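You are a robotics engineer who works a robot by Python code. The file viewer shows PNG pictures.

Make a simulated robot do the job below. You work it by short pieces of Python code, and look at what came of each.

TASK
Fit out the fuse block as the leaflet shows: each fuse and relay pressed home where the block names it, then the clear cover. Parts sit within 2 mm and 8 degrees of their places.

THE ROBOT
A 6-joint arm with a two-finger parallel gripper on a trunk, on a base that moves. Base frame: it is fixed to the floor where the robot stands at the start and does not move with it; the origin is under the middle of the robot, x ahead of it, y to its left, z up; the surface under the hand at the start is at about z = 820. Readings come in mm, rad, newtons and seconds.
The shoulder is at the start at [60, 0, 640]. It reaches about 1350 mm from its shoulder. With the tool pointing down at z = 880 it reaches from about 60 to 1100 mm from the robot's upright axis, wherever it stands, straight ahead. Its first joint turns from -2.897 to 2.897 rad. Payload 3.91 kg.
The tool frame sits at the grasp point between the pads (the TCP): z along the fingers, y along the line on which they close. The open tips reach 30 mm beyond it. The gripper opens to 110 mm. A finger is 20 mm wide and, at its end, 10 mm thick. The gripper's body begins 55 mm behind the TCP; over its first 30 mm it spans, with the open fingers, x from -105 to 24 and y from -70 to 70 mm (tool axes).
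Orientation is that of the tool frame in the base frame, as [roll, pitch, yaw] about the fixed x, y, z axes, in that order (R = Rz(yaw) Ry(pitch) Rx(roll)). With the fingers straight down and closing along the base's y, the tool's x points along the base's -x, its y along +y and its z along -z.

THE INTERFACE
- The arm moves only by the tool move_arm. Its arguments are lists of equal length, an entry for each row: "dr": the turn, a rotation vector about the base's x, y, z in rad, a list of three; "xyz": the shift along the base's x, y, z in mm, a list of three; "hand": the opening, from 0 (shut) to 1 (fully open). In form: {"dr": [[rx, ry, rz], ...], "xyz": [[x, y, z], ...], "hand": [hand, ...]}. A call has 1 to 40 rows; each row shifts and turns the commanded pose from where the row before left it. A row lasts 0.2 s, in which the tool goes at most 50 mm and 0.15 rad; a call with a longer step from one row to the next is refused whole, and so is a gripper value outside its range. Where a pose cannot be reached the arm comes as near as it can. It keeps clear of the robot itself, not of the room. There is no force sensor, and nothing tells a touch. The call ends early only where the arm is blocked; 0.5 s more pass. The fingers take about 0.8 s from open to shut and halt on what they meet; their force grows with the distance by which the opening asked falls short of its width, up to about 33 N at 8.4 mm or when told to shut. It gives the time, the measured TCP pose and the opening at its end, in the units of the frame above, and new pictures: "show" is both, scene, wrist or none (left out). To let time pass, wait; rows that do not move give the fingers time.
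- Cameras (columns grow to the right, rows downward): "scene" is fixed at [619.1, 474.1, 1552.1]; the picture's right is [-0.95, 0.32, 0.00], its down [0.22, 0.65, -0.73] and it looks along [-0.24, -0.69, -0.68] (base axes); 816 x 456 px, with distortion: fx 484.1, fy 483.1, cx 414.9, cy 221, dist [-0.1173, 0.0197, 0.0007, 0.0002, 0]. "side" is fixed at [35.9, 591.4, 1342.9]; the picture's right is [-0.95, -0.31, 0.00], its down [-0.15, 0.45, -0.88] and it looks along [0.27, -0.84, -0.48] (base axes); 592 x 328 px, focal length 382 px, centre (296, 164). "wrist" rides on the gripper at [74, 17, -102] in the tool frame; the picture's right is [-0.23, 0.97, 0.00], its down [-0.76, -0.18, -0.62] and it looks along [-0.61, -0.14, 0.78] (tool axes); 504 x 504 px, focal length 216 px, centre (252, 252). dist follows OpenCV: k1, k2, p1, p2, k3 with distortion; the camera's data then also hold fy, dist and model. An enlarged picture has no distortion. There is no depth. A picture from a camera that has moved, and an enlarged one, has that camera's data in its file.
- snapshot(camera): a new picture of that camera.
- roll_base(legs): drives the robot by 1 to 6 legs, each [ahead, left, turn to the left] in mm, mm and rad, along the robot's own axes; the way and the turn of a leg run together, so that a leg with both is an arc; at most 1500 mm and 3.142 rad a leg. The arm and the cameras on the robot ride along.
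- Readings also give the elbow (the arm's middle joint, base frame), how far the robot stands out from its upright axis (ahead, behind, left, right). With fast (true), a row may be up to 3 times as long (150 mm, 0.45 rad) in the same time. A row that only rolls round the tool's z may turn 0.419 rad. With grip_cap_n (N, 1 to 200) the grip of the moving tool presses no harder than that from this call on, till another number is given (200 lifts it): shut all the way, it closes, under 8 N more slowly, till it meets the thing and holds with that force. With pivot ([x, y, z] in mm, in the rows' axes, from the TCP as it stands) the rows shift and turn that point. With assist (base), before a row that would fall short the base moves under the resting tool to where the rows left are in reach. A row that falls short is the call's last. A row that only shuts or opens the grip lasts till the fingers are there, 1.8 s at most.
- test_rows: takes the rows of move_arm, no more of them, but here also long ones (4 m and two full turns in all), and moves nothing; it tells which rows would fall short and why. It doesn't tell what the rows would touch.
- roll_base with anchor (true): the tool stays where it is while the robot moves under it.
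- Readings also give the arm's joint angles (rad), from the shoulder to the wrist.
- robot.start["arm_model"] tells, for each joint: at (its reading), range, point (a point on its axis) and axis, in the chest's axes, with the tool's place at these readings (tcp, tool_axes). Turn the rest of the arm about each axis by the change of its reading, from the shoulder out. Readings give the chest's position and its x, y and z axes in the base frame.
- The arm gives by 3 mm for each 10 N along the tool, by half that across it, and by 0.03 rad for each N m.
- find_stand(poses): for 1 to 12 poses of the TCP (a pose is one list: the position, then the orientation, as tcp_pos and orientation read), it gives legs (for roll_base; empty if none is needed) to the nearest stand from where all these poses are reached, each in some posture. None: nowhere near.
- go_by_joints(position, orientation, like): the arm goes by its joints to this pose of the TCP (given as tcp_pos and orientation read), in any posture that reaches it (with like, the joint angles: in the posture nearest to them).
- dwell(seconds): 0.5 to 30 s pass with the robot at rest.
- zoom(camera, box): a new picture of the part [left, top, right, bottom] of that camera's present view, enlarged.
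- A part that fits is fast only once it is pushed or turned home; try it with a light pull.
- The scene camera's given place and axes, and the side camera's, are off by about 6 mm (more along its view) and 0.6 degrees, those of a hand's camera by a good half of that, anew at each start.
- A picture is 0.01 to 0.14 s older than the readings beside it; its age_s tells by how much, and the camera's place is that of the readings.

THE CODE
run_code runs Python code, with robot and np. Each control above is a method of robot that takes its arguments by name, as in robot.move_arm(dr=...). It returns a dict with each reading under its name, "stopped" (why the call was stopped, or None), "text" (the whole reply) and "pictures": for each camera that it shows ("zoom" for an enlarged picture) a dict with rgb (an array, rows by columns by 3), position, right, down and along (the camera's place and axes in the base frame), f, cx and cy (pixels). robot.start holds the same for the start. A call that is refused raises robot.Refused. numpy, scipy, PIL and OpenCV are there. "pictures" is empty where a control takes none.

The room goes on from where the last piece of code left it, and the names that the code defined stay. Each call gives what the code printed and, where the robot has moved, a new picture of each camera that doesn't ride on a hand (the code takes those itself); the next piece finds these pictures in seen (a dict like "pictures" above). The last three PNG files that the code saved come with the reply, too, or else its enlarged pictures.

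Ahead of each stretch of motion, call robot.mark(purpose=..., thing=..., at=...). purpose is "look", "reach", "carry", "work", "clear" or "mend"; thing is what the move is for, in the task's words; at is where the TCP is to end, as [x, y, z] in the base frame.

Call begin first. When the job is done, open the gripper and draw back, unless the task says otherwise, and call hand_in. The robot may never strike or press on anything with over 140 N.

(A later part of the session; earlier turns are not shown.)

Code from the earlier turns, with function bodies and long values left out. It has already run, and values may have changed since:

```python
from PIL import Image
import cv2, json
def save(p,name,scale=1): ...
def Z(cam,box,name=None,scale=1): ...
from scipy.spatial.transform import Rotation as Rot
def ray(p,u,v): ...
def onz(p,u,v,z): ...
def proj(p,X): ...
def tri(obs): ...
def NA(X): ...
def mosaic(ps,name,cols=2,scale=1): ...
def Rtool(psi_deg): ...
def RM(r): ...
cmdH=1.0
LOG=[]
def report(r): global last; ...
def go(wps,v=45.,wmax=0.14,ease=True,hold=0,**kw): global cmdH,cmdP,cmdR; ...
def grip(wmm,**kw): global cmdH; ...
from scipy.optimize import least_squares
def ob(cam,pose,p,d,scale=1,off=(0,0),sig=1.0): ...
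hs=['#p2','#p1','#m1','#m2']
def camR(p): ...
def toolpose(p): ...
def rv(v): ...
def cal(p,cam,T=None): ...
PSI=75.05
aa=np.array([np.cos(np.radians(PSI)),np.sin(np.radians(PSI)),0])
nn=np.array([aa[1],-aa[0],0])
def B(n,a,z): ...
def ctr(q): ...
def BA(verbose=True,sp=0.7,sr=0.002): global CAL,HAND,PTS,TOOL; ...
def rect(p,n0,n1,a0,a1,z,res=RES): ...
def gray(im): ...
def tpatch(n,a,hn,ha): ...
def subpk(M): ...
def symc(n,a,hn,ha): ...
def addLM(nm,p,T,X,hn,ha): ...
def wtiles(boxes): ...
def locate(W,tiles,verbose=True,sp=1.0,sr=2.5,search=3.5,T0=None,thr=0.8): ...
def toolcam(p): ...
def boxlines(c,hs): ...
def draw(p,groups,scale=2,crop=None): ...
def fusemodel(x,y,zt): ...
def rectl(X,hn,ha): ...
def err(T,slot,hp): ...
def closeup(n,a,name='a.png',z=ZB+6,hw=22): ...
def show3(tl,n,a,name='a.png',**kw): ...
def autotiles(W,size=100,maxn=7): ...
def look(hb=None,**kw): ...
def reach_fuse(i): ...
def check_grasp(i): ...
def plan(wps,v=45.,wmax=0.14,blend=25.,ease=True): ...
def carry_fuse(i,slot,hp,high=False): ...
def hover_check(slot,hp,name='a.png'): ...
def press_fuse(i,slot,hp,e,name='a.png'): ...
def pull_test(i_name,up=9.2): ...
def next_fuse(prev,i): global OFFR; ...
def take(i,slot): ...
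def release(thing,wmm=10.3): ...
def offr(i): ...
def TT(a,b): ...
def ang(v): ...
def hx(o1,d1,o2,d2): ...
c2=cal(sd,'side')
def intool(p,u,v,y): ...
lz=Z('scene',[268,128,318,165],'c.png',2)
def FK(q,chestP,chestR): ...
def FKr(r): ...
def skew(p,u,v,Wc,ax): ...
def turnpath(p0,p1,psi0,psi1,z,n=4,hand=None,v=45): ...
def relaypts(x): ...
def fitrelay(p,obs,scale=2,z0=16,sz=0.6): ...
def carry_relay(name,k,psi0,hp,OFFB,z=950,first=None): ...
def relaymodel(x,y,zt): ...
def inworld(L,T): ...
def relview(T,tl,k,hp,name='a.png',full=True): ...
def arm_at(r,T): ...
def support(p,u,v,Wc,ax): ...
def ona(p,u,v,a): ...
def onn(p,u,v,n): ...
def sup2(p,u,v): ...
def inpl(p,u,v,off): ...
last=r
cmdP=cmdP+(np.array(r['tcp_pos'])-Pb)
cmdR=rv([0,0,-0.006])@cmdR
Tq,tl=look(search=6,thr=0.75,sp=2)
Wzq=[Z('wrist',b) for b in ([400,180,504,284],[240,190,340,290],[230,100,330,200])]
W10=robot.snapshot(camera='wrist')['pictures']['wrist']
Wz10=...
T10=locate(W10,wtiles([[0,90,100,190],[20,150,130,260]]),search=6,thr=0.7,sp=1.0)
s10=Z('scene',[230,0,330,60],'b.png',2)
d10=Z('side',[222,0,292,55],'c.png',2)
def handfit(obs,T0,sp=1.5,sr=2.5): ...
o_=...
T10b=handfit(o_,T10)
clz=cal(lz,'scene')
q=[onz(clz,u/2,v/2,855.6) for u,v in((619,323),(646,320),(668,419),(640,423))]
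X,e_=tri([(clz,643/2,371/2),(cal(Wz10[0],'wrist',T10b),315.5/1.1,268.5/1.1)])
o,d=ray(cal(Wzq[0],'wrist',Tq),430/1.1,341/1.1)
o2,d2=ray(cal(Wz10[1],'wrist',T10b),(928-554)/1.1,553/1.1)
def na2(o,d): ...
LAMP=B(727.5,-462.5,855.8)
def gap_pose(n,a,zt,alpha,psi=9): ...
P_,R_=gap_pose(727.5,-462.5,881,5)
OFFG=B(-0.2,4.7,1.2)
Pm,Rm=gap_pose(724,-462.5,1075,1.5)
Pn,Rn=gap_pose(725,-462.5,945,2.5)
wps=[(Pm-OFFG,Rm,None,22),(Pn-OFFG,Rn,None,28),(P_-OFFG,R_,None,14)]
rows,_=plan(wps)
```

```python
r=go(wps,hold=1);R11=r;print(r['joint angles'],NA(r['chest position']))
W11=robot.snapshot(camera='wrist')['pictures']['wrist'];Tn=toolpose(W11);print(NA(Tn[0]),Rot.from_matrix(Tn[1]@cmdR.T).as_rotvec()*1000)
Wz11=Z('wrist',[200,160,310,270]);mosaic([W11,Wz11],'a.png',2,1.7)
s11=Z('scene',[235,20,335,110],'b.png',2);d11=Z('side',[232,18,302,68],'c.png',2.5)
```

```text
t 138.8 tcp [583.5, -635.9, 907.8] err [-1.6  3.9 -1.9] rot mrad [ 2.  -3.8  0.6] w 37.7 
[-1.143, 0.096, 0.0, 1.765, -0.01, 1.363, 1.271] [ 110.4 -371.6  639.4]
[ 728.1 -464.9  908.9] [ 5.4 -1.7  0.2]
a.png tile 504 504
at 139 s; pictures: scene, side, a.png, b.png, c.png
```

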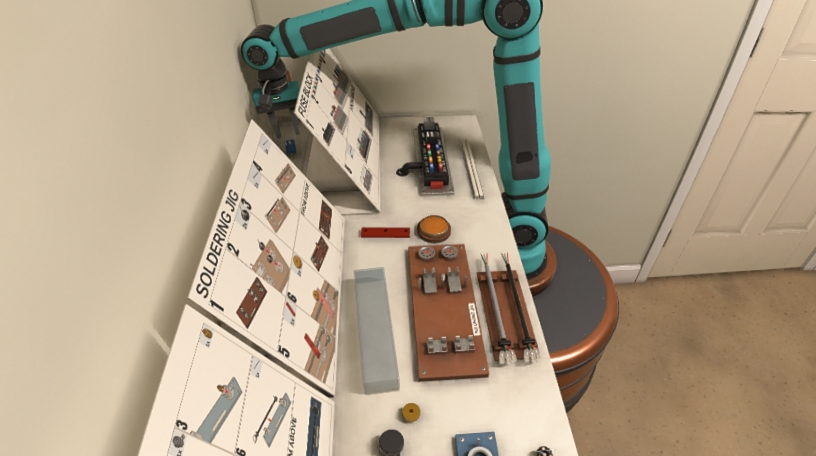

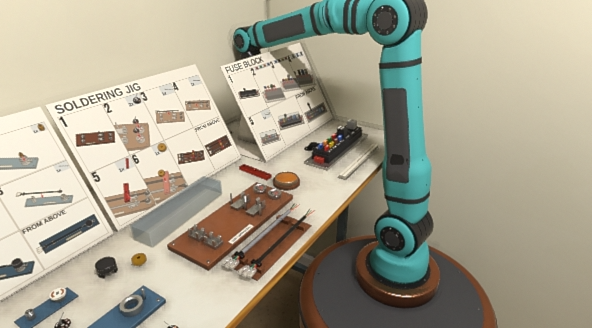

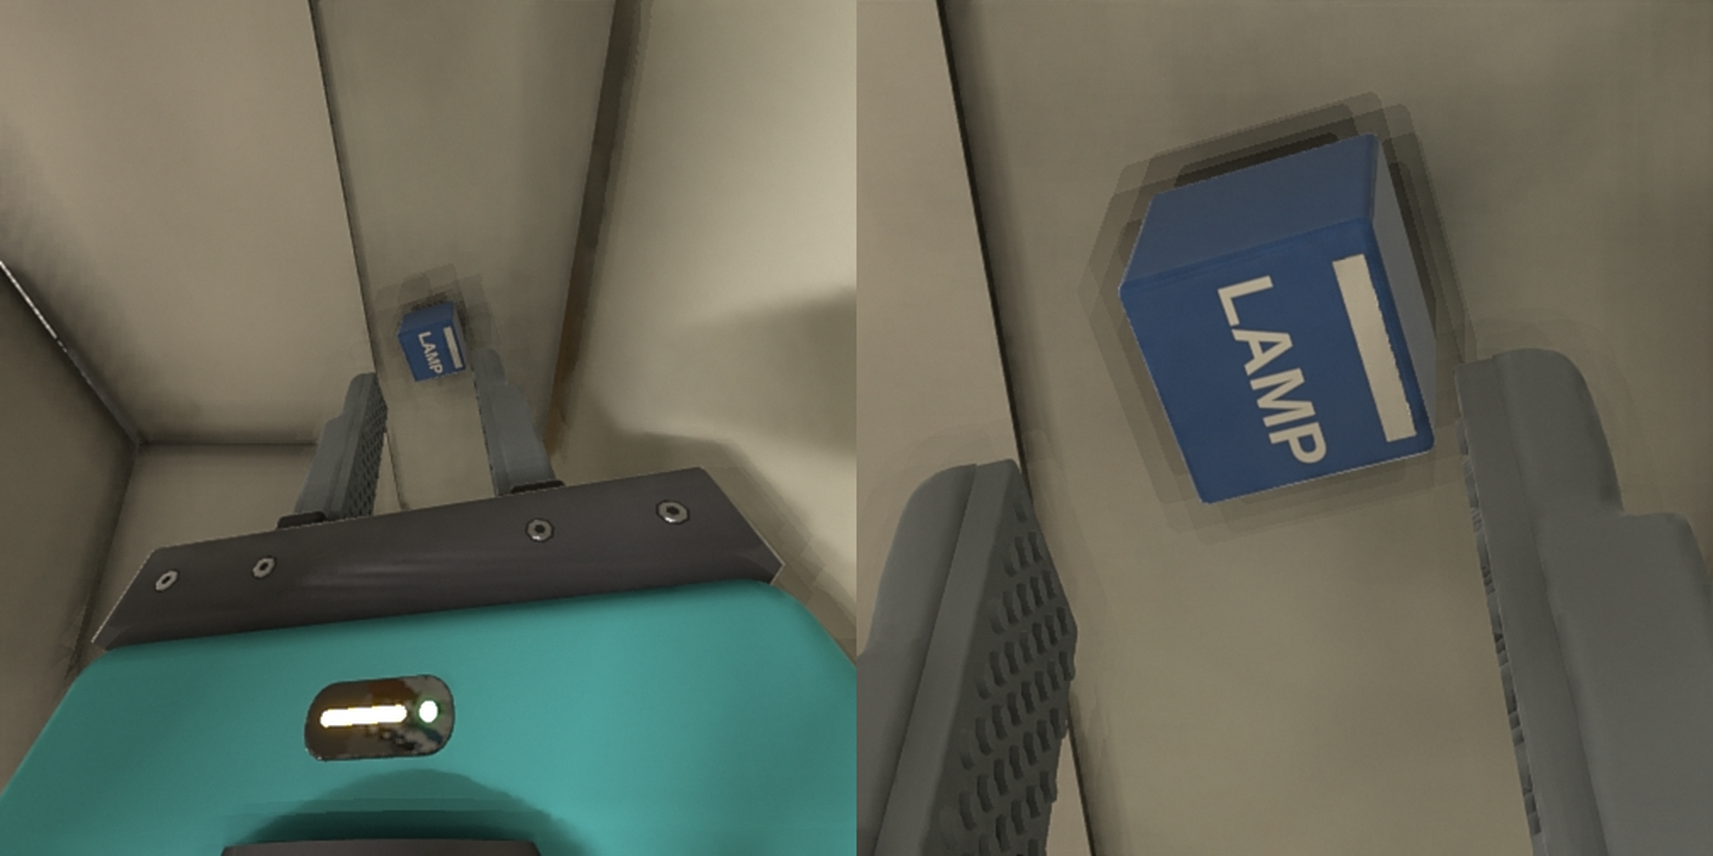

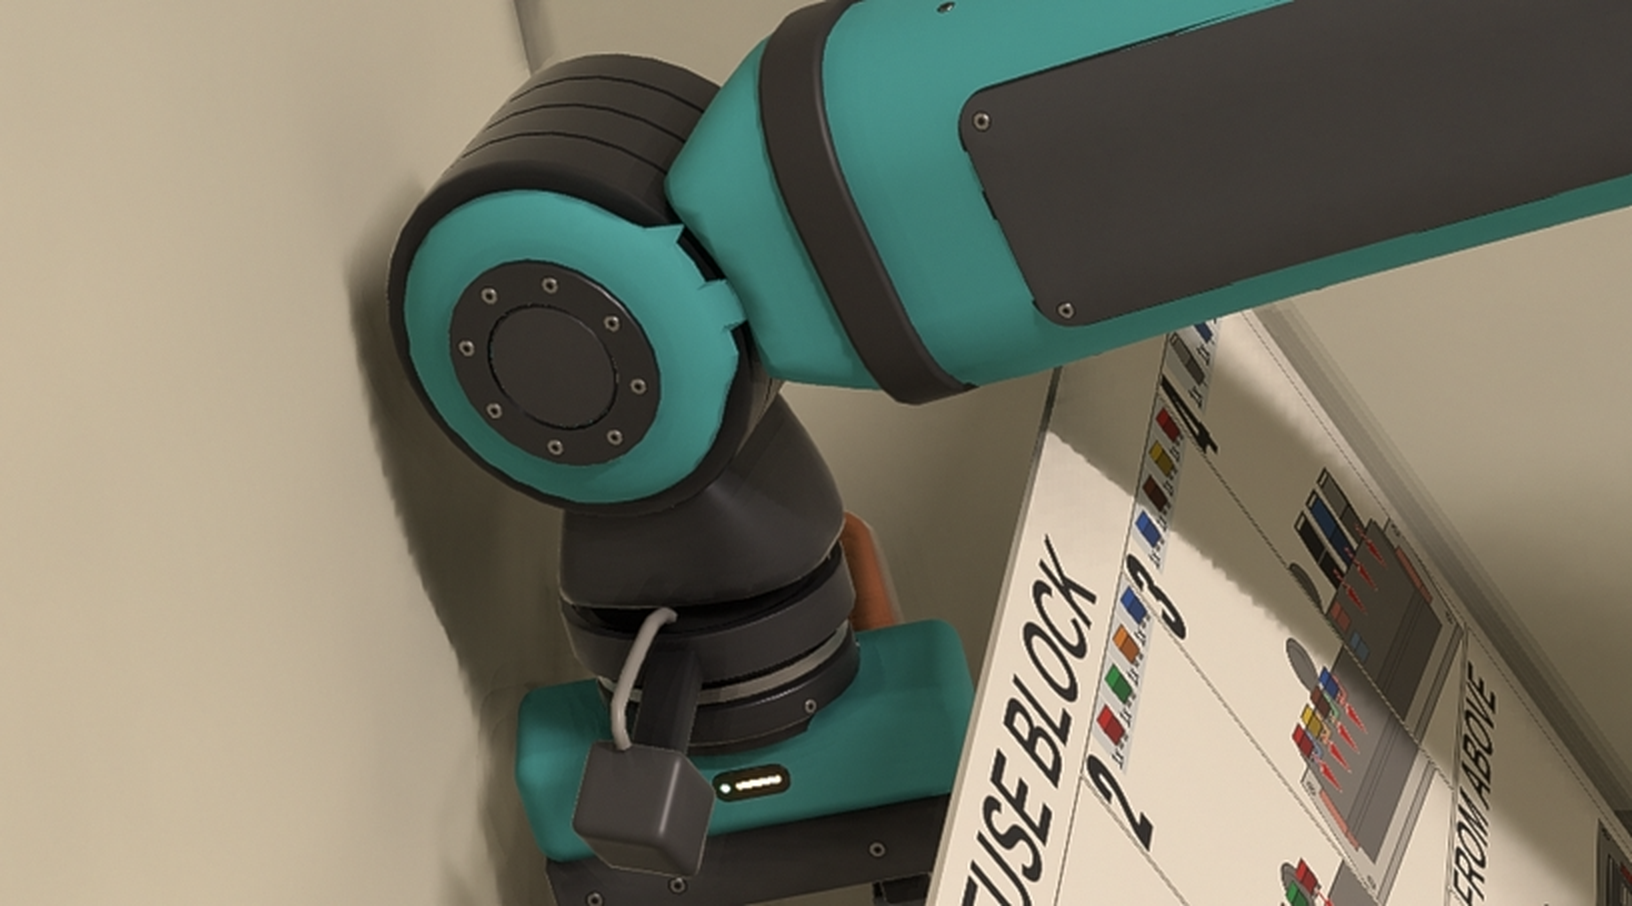

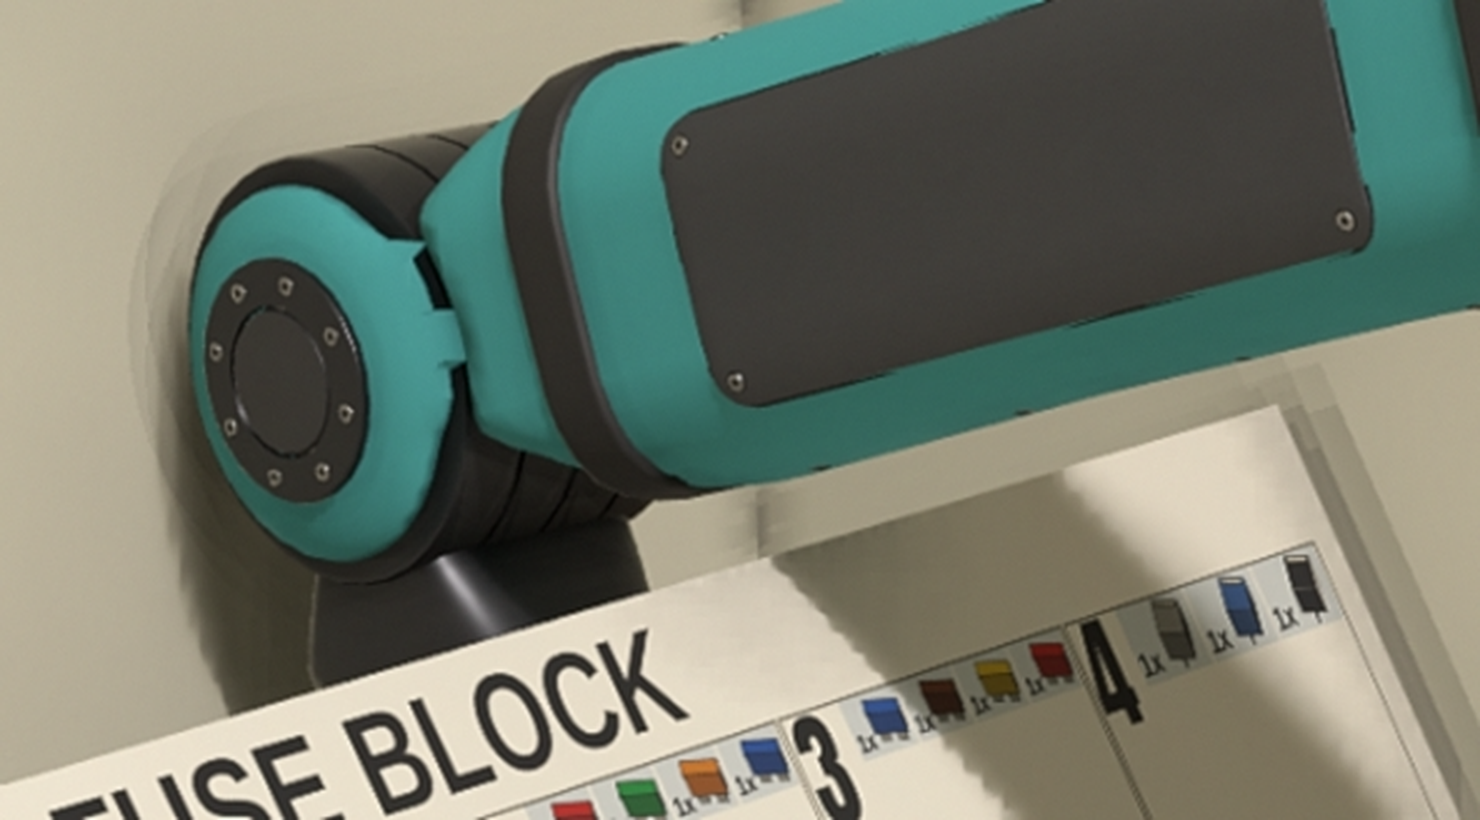

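```python
cs11,cd11=cal(s11,'scene'),cal(d11,'side')
X,e_=tri([(cs11,552/2,366/2),(cd11,280/2.5,382/2.5)]);J11,_,_=FKr(R11);lat=J11[5][1]*np.sign(J11[5][1]@aa);Wcap=X-46*lat
print('cap',NA(X),e_,'wrist',NA(Wcap),'from tool',NA(Tn[0]-205*Tn[1][:,2]),'FK',NA(J11[5][0]))
ax11=-J11[4][1];print('slope',np.degrees(np.arcsin(ax11[2])),NA(ax11*100))
for u,v in((720,37),(850,2),(770,478),(820,468),(1020,416),(1240,362)): print(support(cd11,u/2.5,v/2.5,Wcap,ax11))
def gapsize(p,fu,eu):
    # distance, at the crossing, between the ray planes of forearm underside and leaflet edge
    (o,d1),(_,d2)=ray(p,*fu[0]),ray(p,*fu[1]);nrm=np.cross(d1,d2);nrm/=np.linalg.norm(nrm)
    return [round(abs((B(646.5,a,1085.6)-o)@nrm),1) for a in(-430,-450,-470)]
print('gap',gapsize(cd11,[(770/2.5,478/2.5),(1240/2.5,362/2.5)],None),'edge px',proj(cd11,[B(646.5,a,1085.6) for a in(-300,-450,-631)])*2.5)
def fit_lamp(p,Tn,uv,sp=1.0,sr=2.5):
    c,s_=np.cos(np.radians(13.6)),np.sin(np.radians(13.6));ey=B(c,s_,0);ex=B(-s_,c,0)
    X=[LAMP+ex*x+ey*y for x,y in((10.15,11.55),(-10.15,11.55),(-10.15,8.6),(10.15,8.6))]
    def pose(x): return Tn[0]+x[:3],rv(x[3:]/1000)@Tn[1]
    def res(x): return np.concatenate([((proj(cal(p,'wrist',pose(x)),X)-np.array(uv))/0.7).ravel(),x[:3]/sp,x[3:]/sr])
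    s=least_squares(res,np.zeros(6));T=pose(s.x);print('fit',s.x,np.round(s.fun[:8],1));return T
uv=(np.array([(1363,254),(1415,436),(1387,442),(1333,262)])-[857,0])/1.7
T11=fit_lamp(Wz11,Tn,uv);print('tip',NA(T11[0]+30*T11[1][:,2]),'wrist',NA(T11[0]-205*T11[1][:,2]),'true-cmd',NA(T11[0]-cmdP))
s12=Z('scene',[268,112,318,162],'a.png',2)
```

```text
cap [ 752.8 -421.4 1111.5] [0.1 0.1] wrist [ 746.3 -466.9 1112. ] from tool [ 745.9 -466.  1113.1] FK [ 745.5 -461.  1111.8]
slope 16.7694137987588 [-94.8  13.7  28.9]
[104.6  41.    6.6]
[140.8  39.7   6.5]
[  84.4   40.5 -178.5]
[  99.    41.  -178.6]
[ 155.7   40.8 -178.5]
[ 213.9   41.  -178.6]
gap [np.float64(14.3), np.float64(13.9), np.float64(13.5)] edge px [[ 305.7  691.9]
 [ 791.   547.7]
 [1272.9  404.5]]
fit [ 1.8  0.6 -0.2  0.1 -0.6  0.6] [-0.4 -0.1  0.3 -0.1  0.4  0.3 -0.1 -0.2]
tip [ 727.  -463.6  878.9] wrist [ 747.3 -465.  1113. ] true-cmd [-0.7  3.4 -0.9]
at 139 s; pictures: a.png
```

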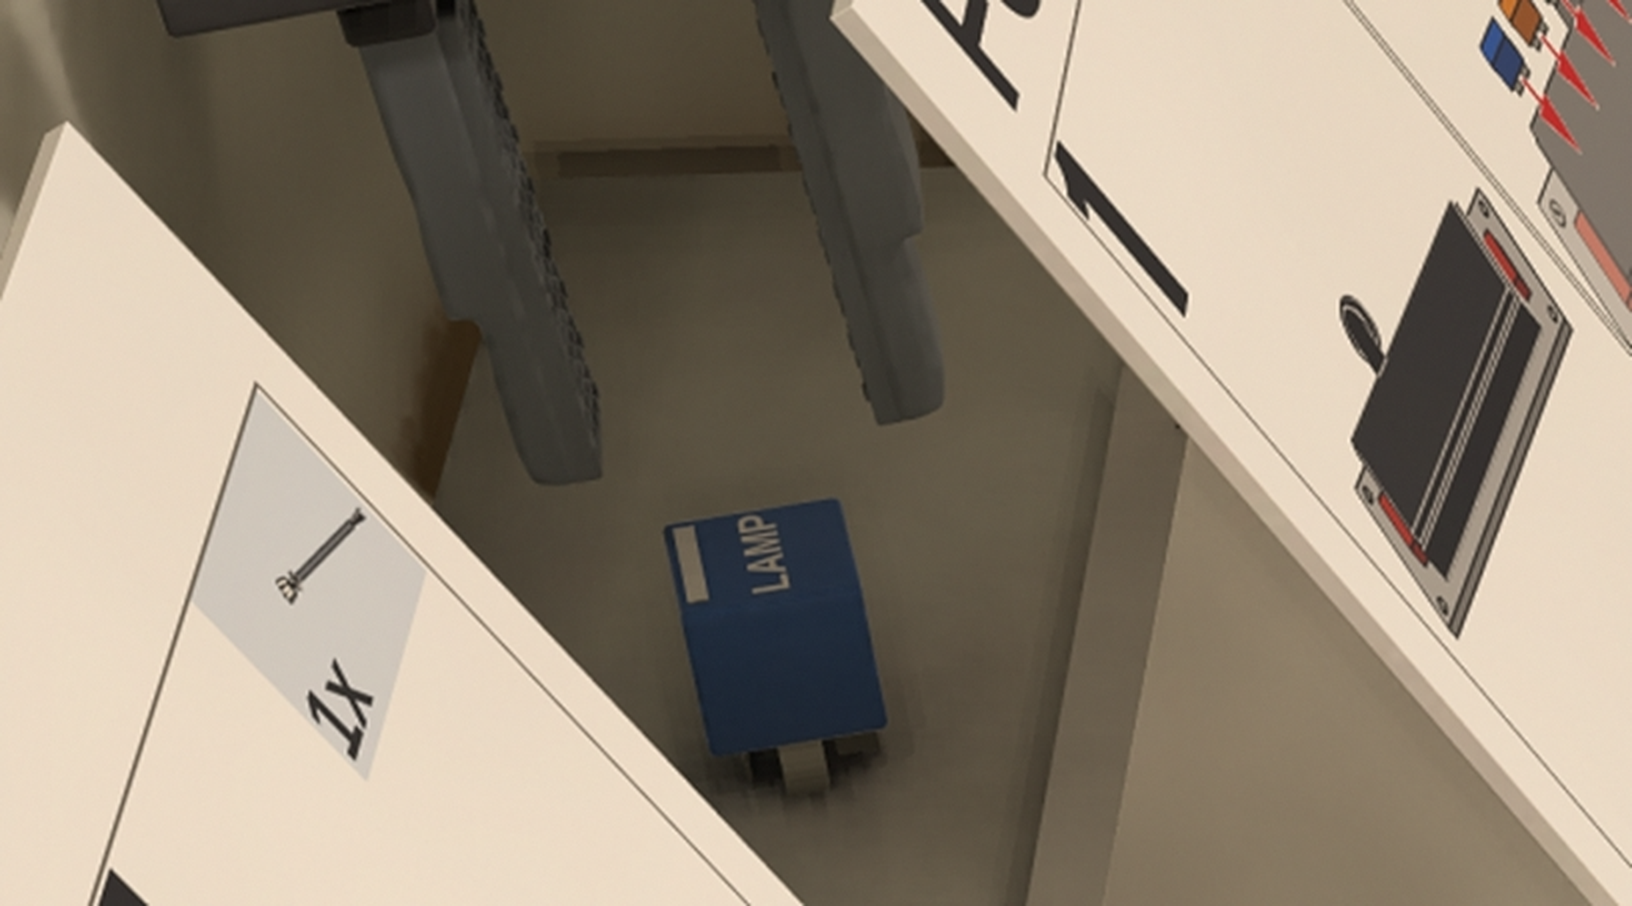

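```python
OFFG=B(-1.0,3.3,-1.0)
def underside(p):
    """forearm underside line in a side zoom, to sub-pixel"""
    im=p['rgb'].astype(float);g=im[...,1]-im[...,0];pts=[]
    for u in range(330,520,6):
        col=g[:,u-2:u+3].mean(1);idx=np.where(col>20)[0]
        if len(idx)==0: continue
        v=idx.max();hi=col[v-6:v-2].mean();lo=col[v+4:v+8].mean();seg=(col[v-3:v+6]-lo)/(hi-lo);pts.append((u+0.5,v-3+np.clip(seg,0,1).sum()))
    pts=np.array(pts);k=np.polyfit(pts[:,0],pts[:,1],1);ok=np.abs(np.polyval(k,pts[:,0])-pts[:,1])<0.7;k=np.polyfit(pts[ok,0],pts[ok,1],1);return k
SCR=[(679,145),(736,382),(1344,220)]
def track(p0,p1,pts,hw=14,sr=45):
    g0,g1=gray(p0['rgb']),gray(p1['rgb']);out=[]
    for u,v in pts:
        u,v=int(round(u)),int(round(v));t=g0[v-hw:v+hw,u-hw:u+hw];x0,y0=max(0,u-hw-sr),max(0,v-hw-sr)
        x,y,m=subpk(cv2.matchTemplate(g1[y0:v+hw+sr,x0:u+hw+sr],t,cv2.TM_CCOEFF_NORMED));out.append((x0+x+hw-u,y0+y+hw-v,m))
    return np.array(out)
def gapcheck():
    d_=Z('side',[232,18,302,68]);s_=Z('scene',[235,20,335,110]);w_=Z('wrist',[200,175,310,285]);s2_=Z('scene',[268,112,318,162])
    m=track(d11,d_,[(736/2.5,382/2.5),(1344/2.5,220/2.5),(280/2.5,382/2.5)],hw=10);lf=track(d11,d_,[(650/2.5,670/2.5),(1100/2.5,660/2.5)],hw=14,sr=5)
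    print(' forearm px',np.round(m,2).tolist(),' leaflet px',np.round(lf,2).tolist())
    a_=cv2.resize(w_['rgb'],(904,904),interpolation=cv2.INTER_CUBIC)
    b_=np.vstack([cv2.resize(p['rgb'],(816,452),interpolation=cv2.INTER_CUBIC) for p in(d_,s2_)]);Image.fromarray(np.hstack([a_,b_])).save('a.png');save(s_,'b.png',1.5)
    Tn=toolpose(w_);print(' tip',NA(Tn[0]+30*Tn[1][:,2]),'wrist',NA(Tn[0]-205*Tn[1][:,2]))
    return d_,s_,w_,s2_
P_,R_=gap_pose(727.7,-462.5,861.5,6.6)
r=go([(P_-OFFG,R_,None,4)],hold=1)
G1=gapcheck();print('cmd tip',NA(cmdP+30*cmdR[:,2]+OFFG))
```

```text
t 140.3 tcp [585.2, -634.4, 893.7] err [-2.   4.5  1.4] rot mrad [ 0.2 -8.3  0.9] w 37.7 
 forearm px [[-11.81, 25.2, 0.95], [-15.43, 18.98, 0.88], [19.12, -18.77, 0.52]]  leaflet px [[0.11, -0.08, 1.0], [0.09, -0.15, 1.0]]
 tip [ 726.1 -462.7  863.9] wrist [ 751.8 -463.2 1097.5]
cmd tip [ 727.7 -462.5  861.5]
at 140 s; pictures: scene, side, a.png, b.png
```

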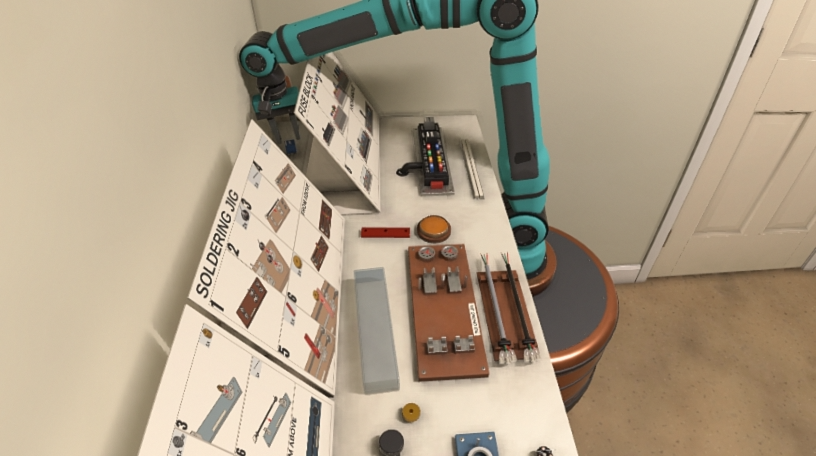

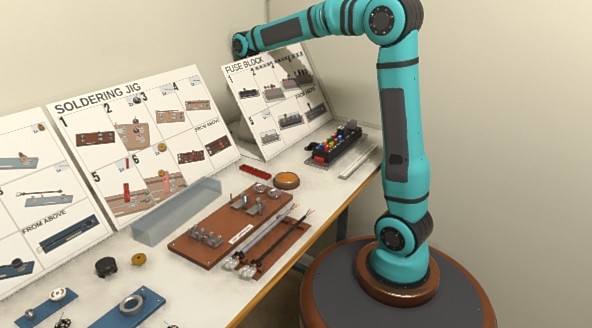

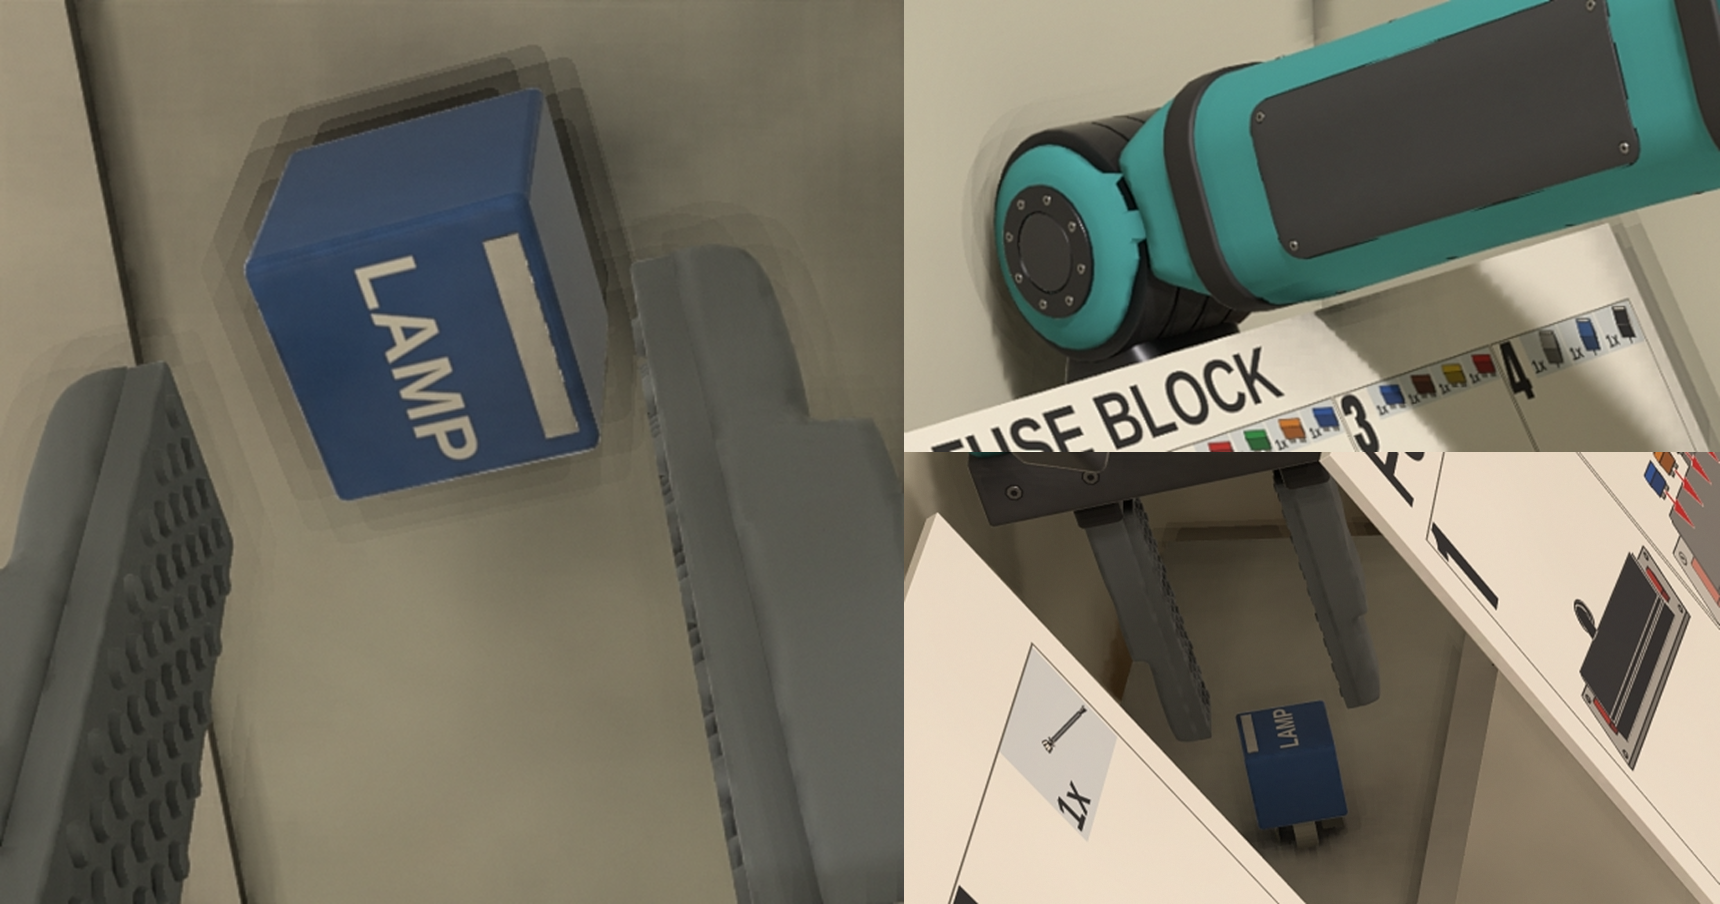

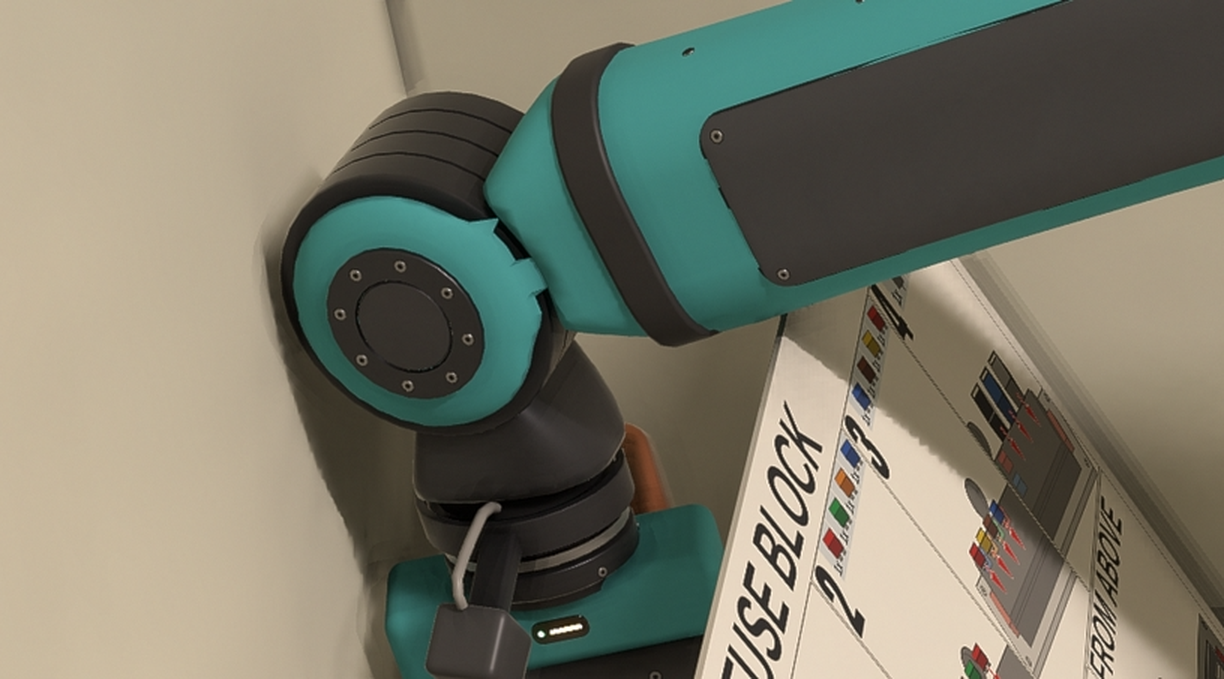

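```python
import inspect
print(cmdP,NA(cmdP),cmdH)
print(last.keys() if hasattr(last,'keys') else last)
for c in ['scene','side','wrist']:
    r=robot.snapshot(camera=c)
    from PIL import Image
    Image.fromarray(r['pictures'][c]['rgb']).save('now_%s.png'%c)
print(r['text'])
```

```text
[ 587.2 -638.9  892.3] [ 732.1 -465.8  892.3] 0.34545454545454546
dict_keys(['stopped', 'text', 'time_s', 'tcp_pos', 'orientation', 'width', 'joint angles', 'elbow', "joints allow a turn about the tool's z of", 'robot x, y, heading', 'stands out', 'chest position', 'chest axes', 'pictures'])
taken
at 140 s; pictures: now_scene.png, now_side.png, now_wrist.png
```

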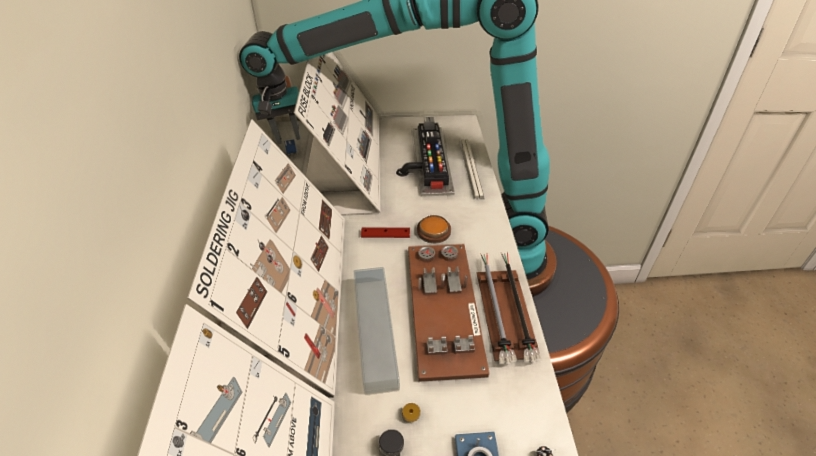

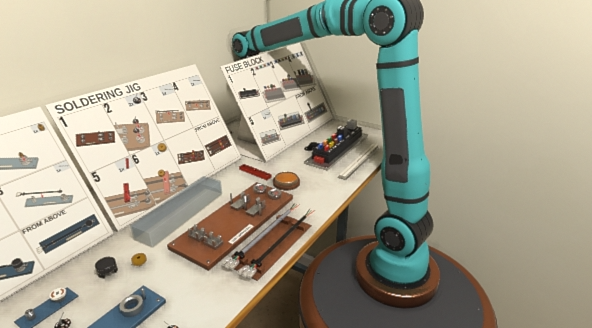

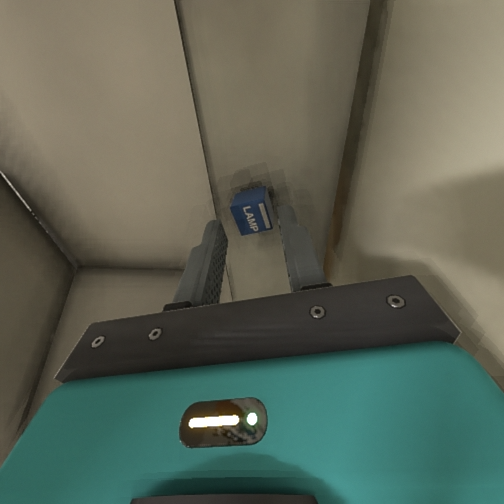

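```python
G1=gapcheck()
print(last['joint angles'],last['elbow'],NA(np.array(last['elbow'])))
print(robot.start['arm_model'])
```

```text
forearm px [[-11.81, 25.2, 0.95], [-15.43, 18.98, 0.88], [20.18, -17.98, 0.52]]  leaflet px [[0.11, -0.08, 1.0], [0.09, -0.16, 1.0]]
 tip [ 726.1 -462.7  863.9] wrist [ 751.8 -463.2 1097.5]
[-1.147, 0.112, 0.0, 1.773, -0.014, 1.361, 1.276] [113.7, -431.5, 1227.9] [ 221.2 -387.6 1227.9]
{'at': [0.45064, -0.0761, 0.0, 1.50465, 0.00052, 1.71164, -0.45047], 'range': [[-2.86234, 2.86234], [-1.46608, 2.05949], [0.0, 0.0], [0.03491, 2.56563], [-2.86234, 2.86234], [-2.00713, 2.00713], [-3.00197, 3.00197]], 'point': [[-1.2, 0.4, -149.3], [-1.6, 0.5, 0.7], [-14.2, 6.5, 178.0], [-2.1, 0.4, 595.3], [147.9, -72.2, 666.3], [479.3, -232.6, 719.9], [479.6, -232.6, 649.9]], 'axis': [[0.0024, -0.0007, -1.0], [0.4356, 0.9002, 0.0004], [0.0, 0.0, 0.0], [0.4356, 0.9002, 0.0004], [0.8907, -0.4311, 0.1442], [0.4355, 0.9002, 0.001], [0.0039, -0.0007, -1.0]], 'slides': [False, False, False, False, False, False, False], 'tcp': [480.1, -232.7, 514.9], 'tool_axes': [[-1.0, 0.0, -0.0039], [0.0, 1.0, -0.0007], [0.0039, -0.0007, -1.0]]}
at 140 s; pictures: a.png, b.png
```

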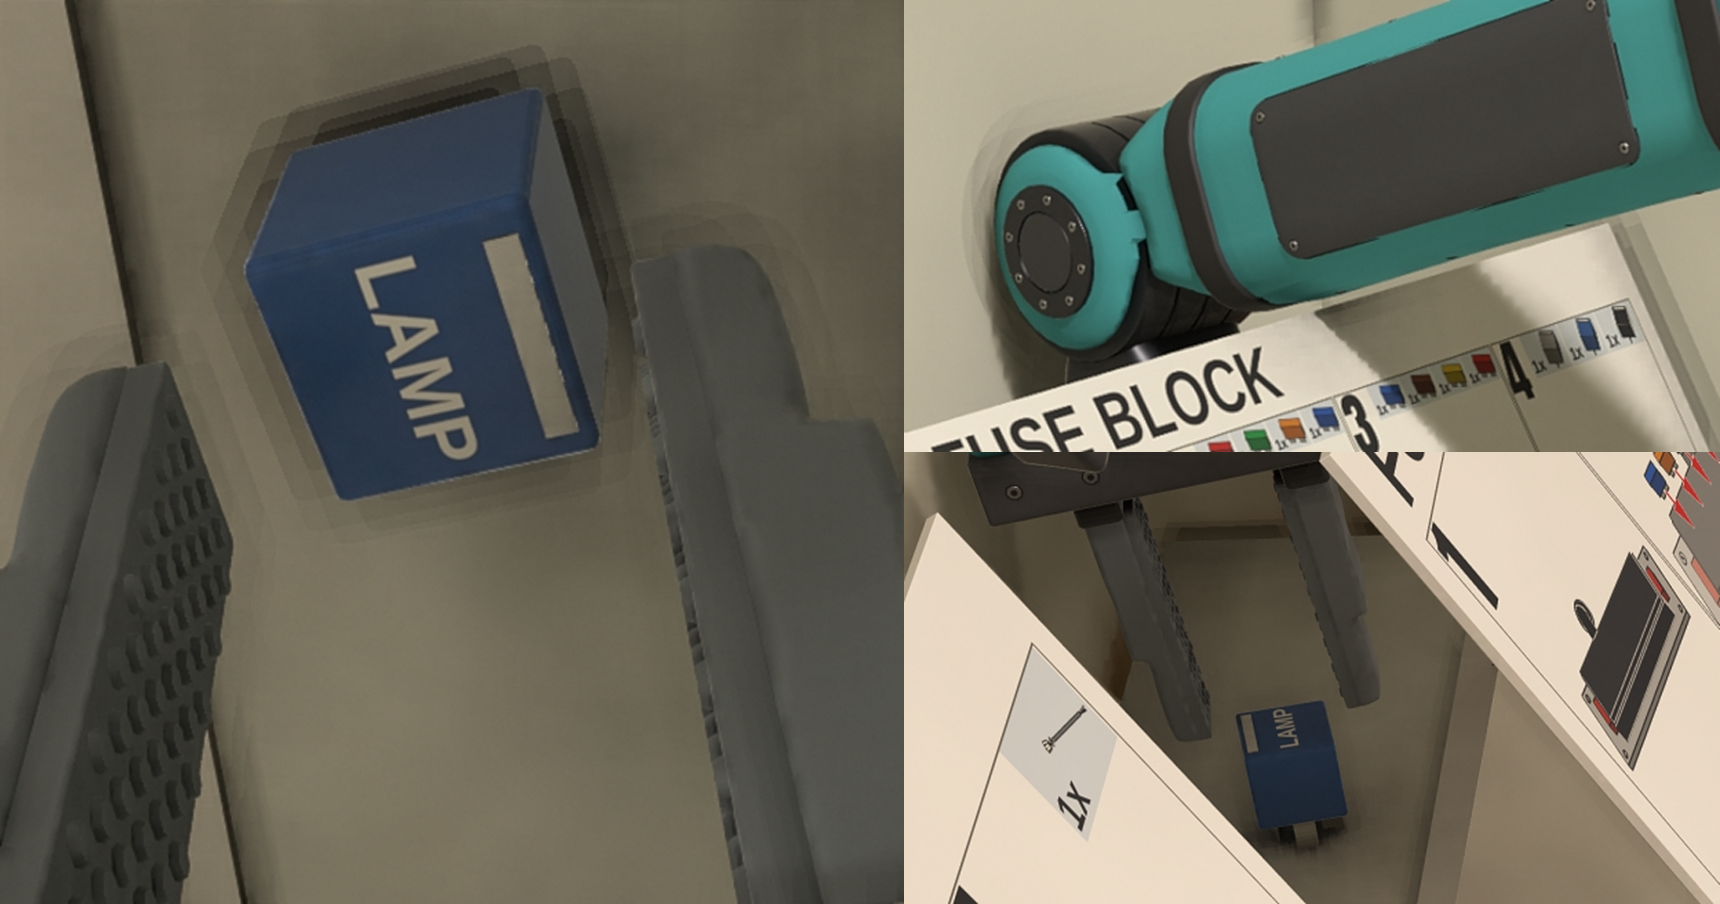

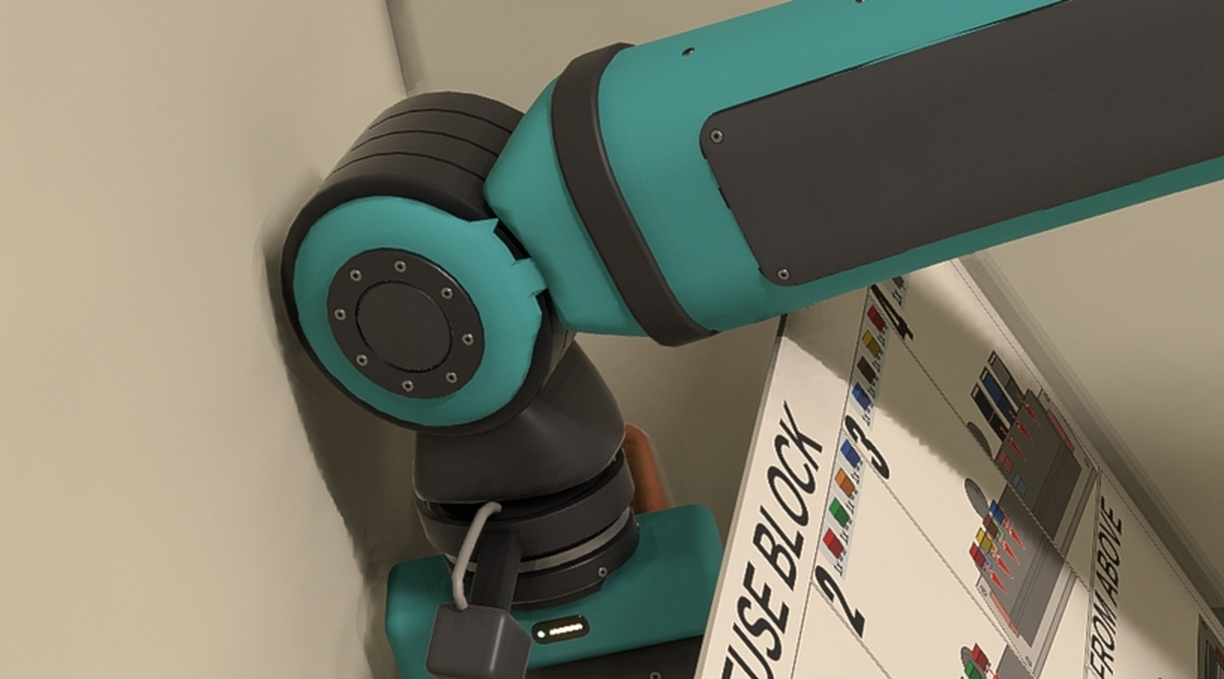

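```python
for P,R,tp,o,w in LOG[-14:]:
    Rm=Rot.from_euler('xyz',o).as_matrix()
    wc=NA(P-205*R[:,2]);wm=NA(np.array(tp)-205*Rm[:,2])
    e=Rot.from_matrix(Rm@R.T).as_rotvec()*1000
    print('cmd tcp',np.round(NA(P),1),'d',np.round(NA(np.array(tp))-NA(P),1),'wrist cmd',np.round(wc,1),'d',np.round(wm-wc,1),'rot',np.round([e@nn,e@aa,e[2]],1),w)
s=Z('scene',[232,30,282,100],'a.png',3)
print(s['rgb'].shape)
d=Z('side',[236,26,286,62],'b.png',2.5)
```

```text
cmd tcp [ 363.1 -433.7  890.6] d [-0.9  1.9  9.8] wrist cmd [ 363.1 -433.7 1095.6] d [-1.3  2.7  9.7] rot [-4.  -1.6 -1.9] 24.6
cmd tcp [ 363.1 -433.7  901.6] d [-0.9  1.7 -1.2] wrist cmd [ 363.1 -433.7 1106.6] d [-0.3  1.9 -1.3] rot [-1.   2.6  2.1] 24.6
cmd tcp [ 363.1 -433.7  901.6] d [-0.7  1.8  0.8] wrist cmd [ 363.1 -433.7 1106.6] d [-0.2  1.6  0.7] rot [1.  2.6 2.1] 41.8
cmd tcp [264.3 260.1 870.9] d [-0.2  3.2  1.3] wrist cmd [ 264.3  260.1 1075.9] d [-0.6  3.5  1.3] rot [-1.  -1.8 -3.1] 41.8
cmd tcp [264.3 260.1 870.9] d [-0.5  3.4  0.8] wrist cmd [ 264.3  260.1 1075.9] d [-0.9  3.6  0.8] rot [-1.  -1.8 -3.1] 24.7
cmd tcp [ 363.2 -506.4  914. ] d [-1.9  2.   2.4] wrist cmd [ 363.2 -506.4 1119. ] d [-1.8  1.3  2.4] rot [3.  0.6 3.1] 24.7
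cmd tcp [ 364.1 -507.2  912. ] d [-3.   2.   1.2] wrist cmd [ 364.1 -507.2 1117. ] d [-2.5  1.   1.2] rot [5.  2.6 3.1] 24.7
cmd tcp [ 363.7 -506.8  891.5] d [-2.2  2.   9.2] wrist cmd [ 363.7 -506.8 1096.5] d [-2.6  0.6  9.2] rot [ 7.  -1.6  2.1] 24.7
cmd tcp [ 363.7 -506.8  902.5] d [-2.1  1.9 -1.8] wrist cmd [ 363.7 -506.8 1107.5] d [-2.2  0.5 -1.8] rot [ 7.  -0.6  2.1] 24.7
cmd tcp [ 363.7 -506.8  902.5] d [-2.   2.2  1. ] wrist cmd [ 363.7 -506.8 1107.5] d [-1.2  2.8  1. ] rot [-3.   3.6  2.1] 37.7
cmd tcp [ 500. -465. 1120.] d [-0.   3.1  0.2] wrist cmd [ 500. -465. 1325.] d [0.7 3.7 0.2] rot [-3.   3.6  2.1] 37.7
cmd tcp [ 722. -463. 1136.] d [-1.6  5.7  1.5] wrist cmd [ 722. -463. 1341.] d [-2.   5.5  1.5] rot [ 1.  -1.6  2.1] 37.7
cmd tcp [ 730.3 -467.2  909.7] d [-2.5  3.4 -1.9] wrist cmd [ 748.2 -467.2 1113.9] d [-3.2  2.8 -1.8] rot [ 2.9 -3.2  0.6] 37.7
cmd tcp [ 732.1 -465.8  892.3] d [-3.1  3.8  1.4] wrist cmd [ 755.7 -465.8 1095.9] d [-4.7  3.4  1.6] rot [ 2.3 -7.9  0.9] 37.7
(453, 816, 3)
at 140 s; pictures: b.png
```

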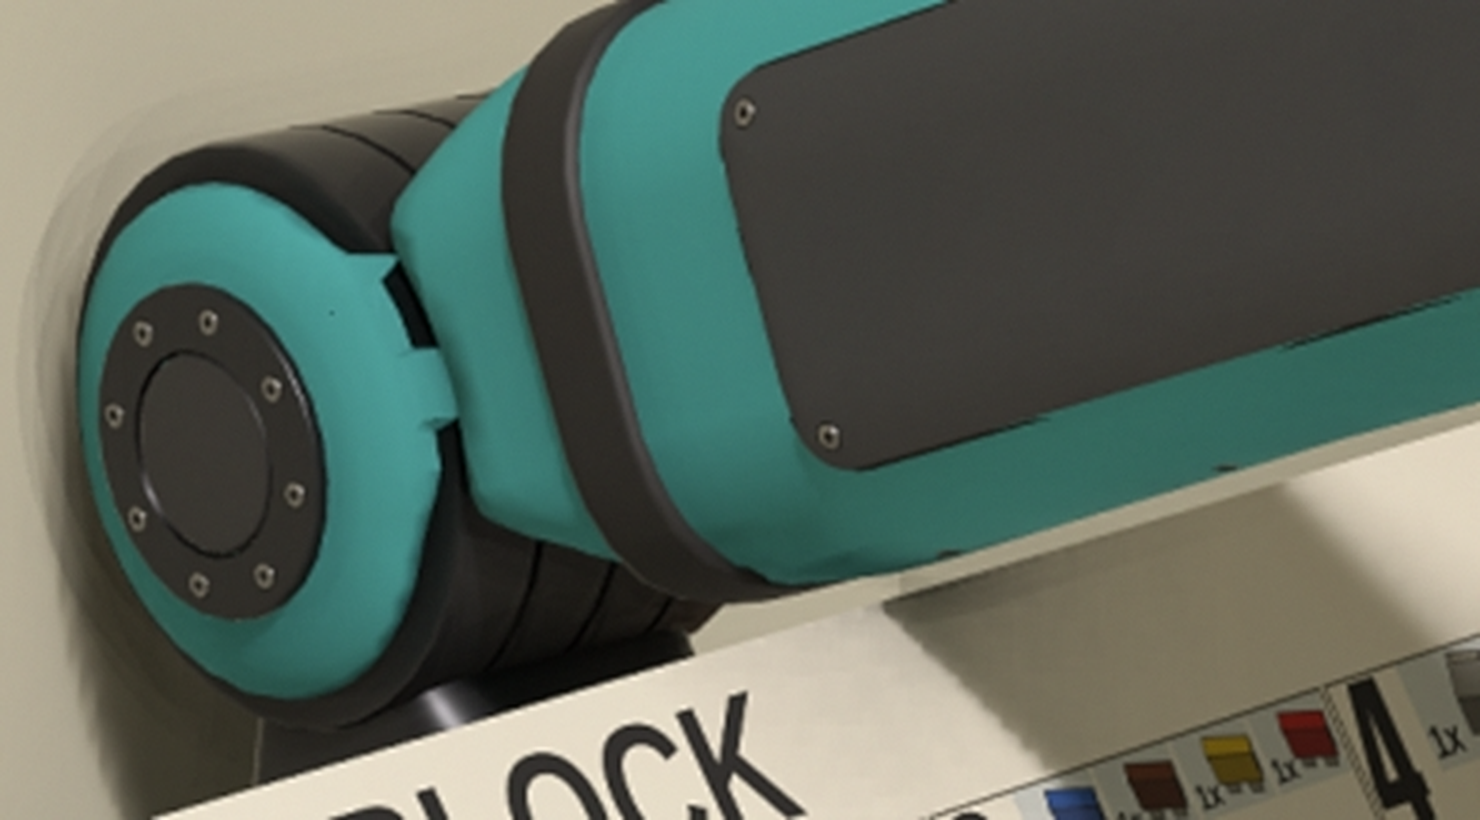

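```python
go([(cmdP+B(0,0,-1.5),None,None,1.5)],ease=False,hold=1)
G2=gapcheck()
```

```text
t 140.8 tcp [587.2, -634.9, 891.1] err [-0.   4.   0.3] rot mrad [ 0.2 -8.3  1.9] w 37.7 
 forearm px [[-11.27, 26.83, 0.95], [-15.35, 19.94, 0.91], [7.97, -24.93, 0.52]]  leaflet px [[0.04, -0.02, 1.0], [0.03, -0.04, 1.0]]
 tip [ 726.1 -462.9  861.1] wrist [ 751.7 -463.3 1094.7]
at 141 s; pictures: scene, side, a.png, b.png
```

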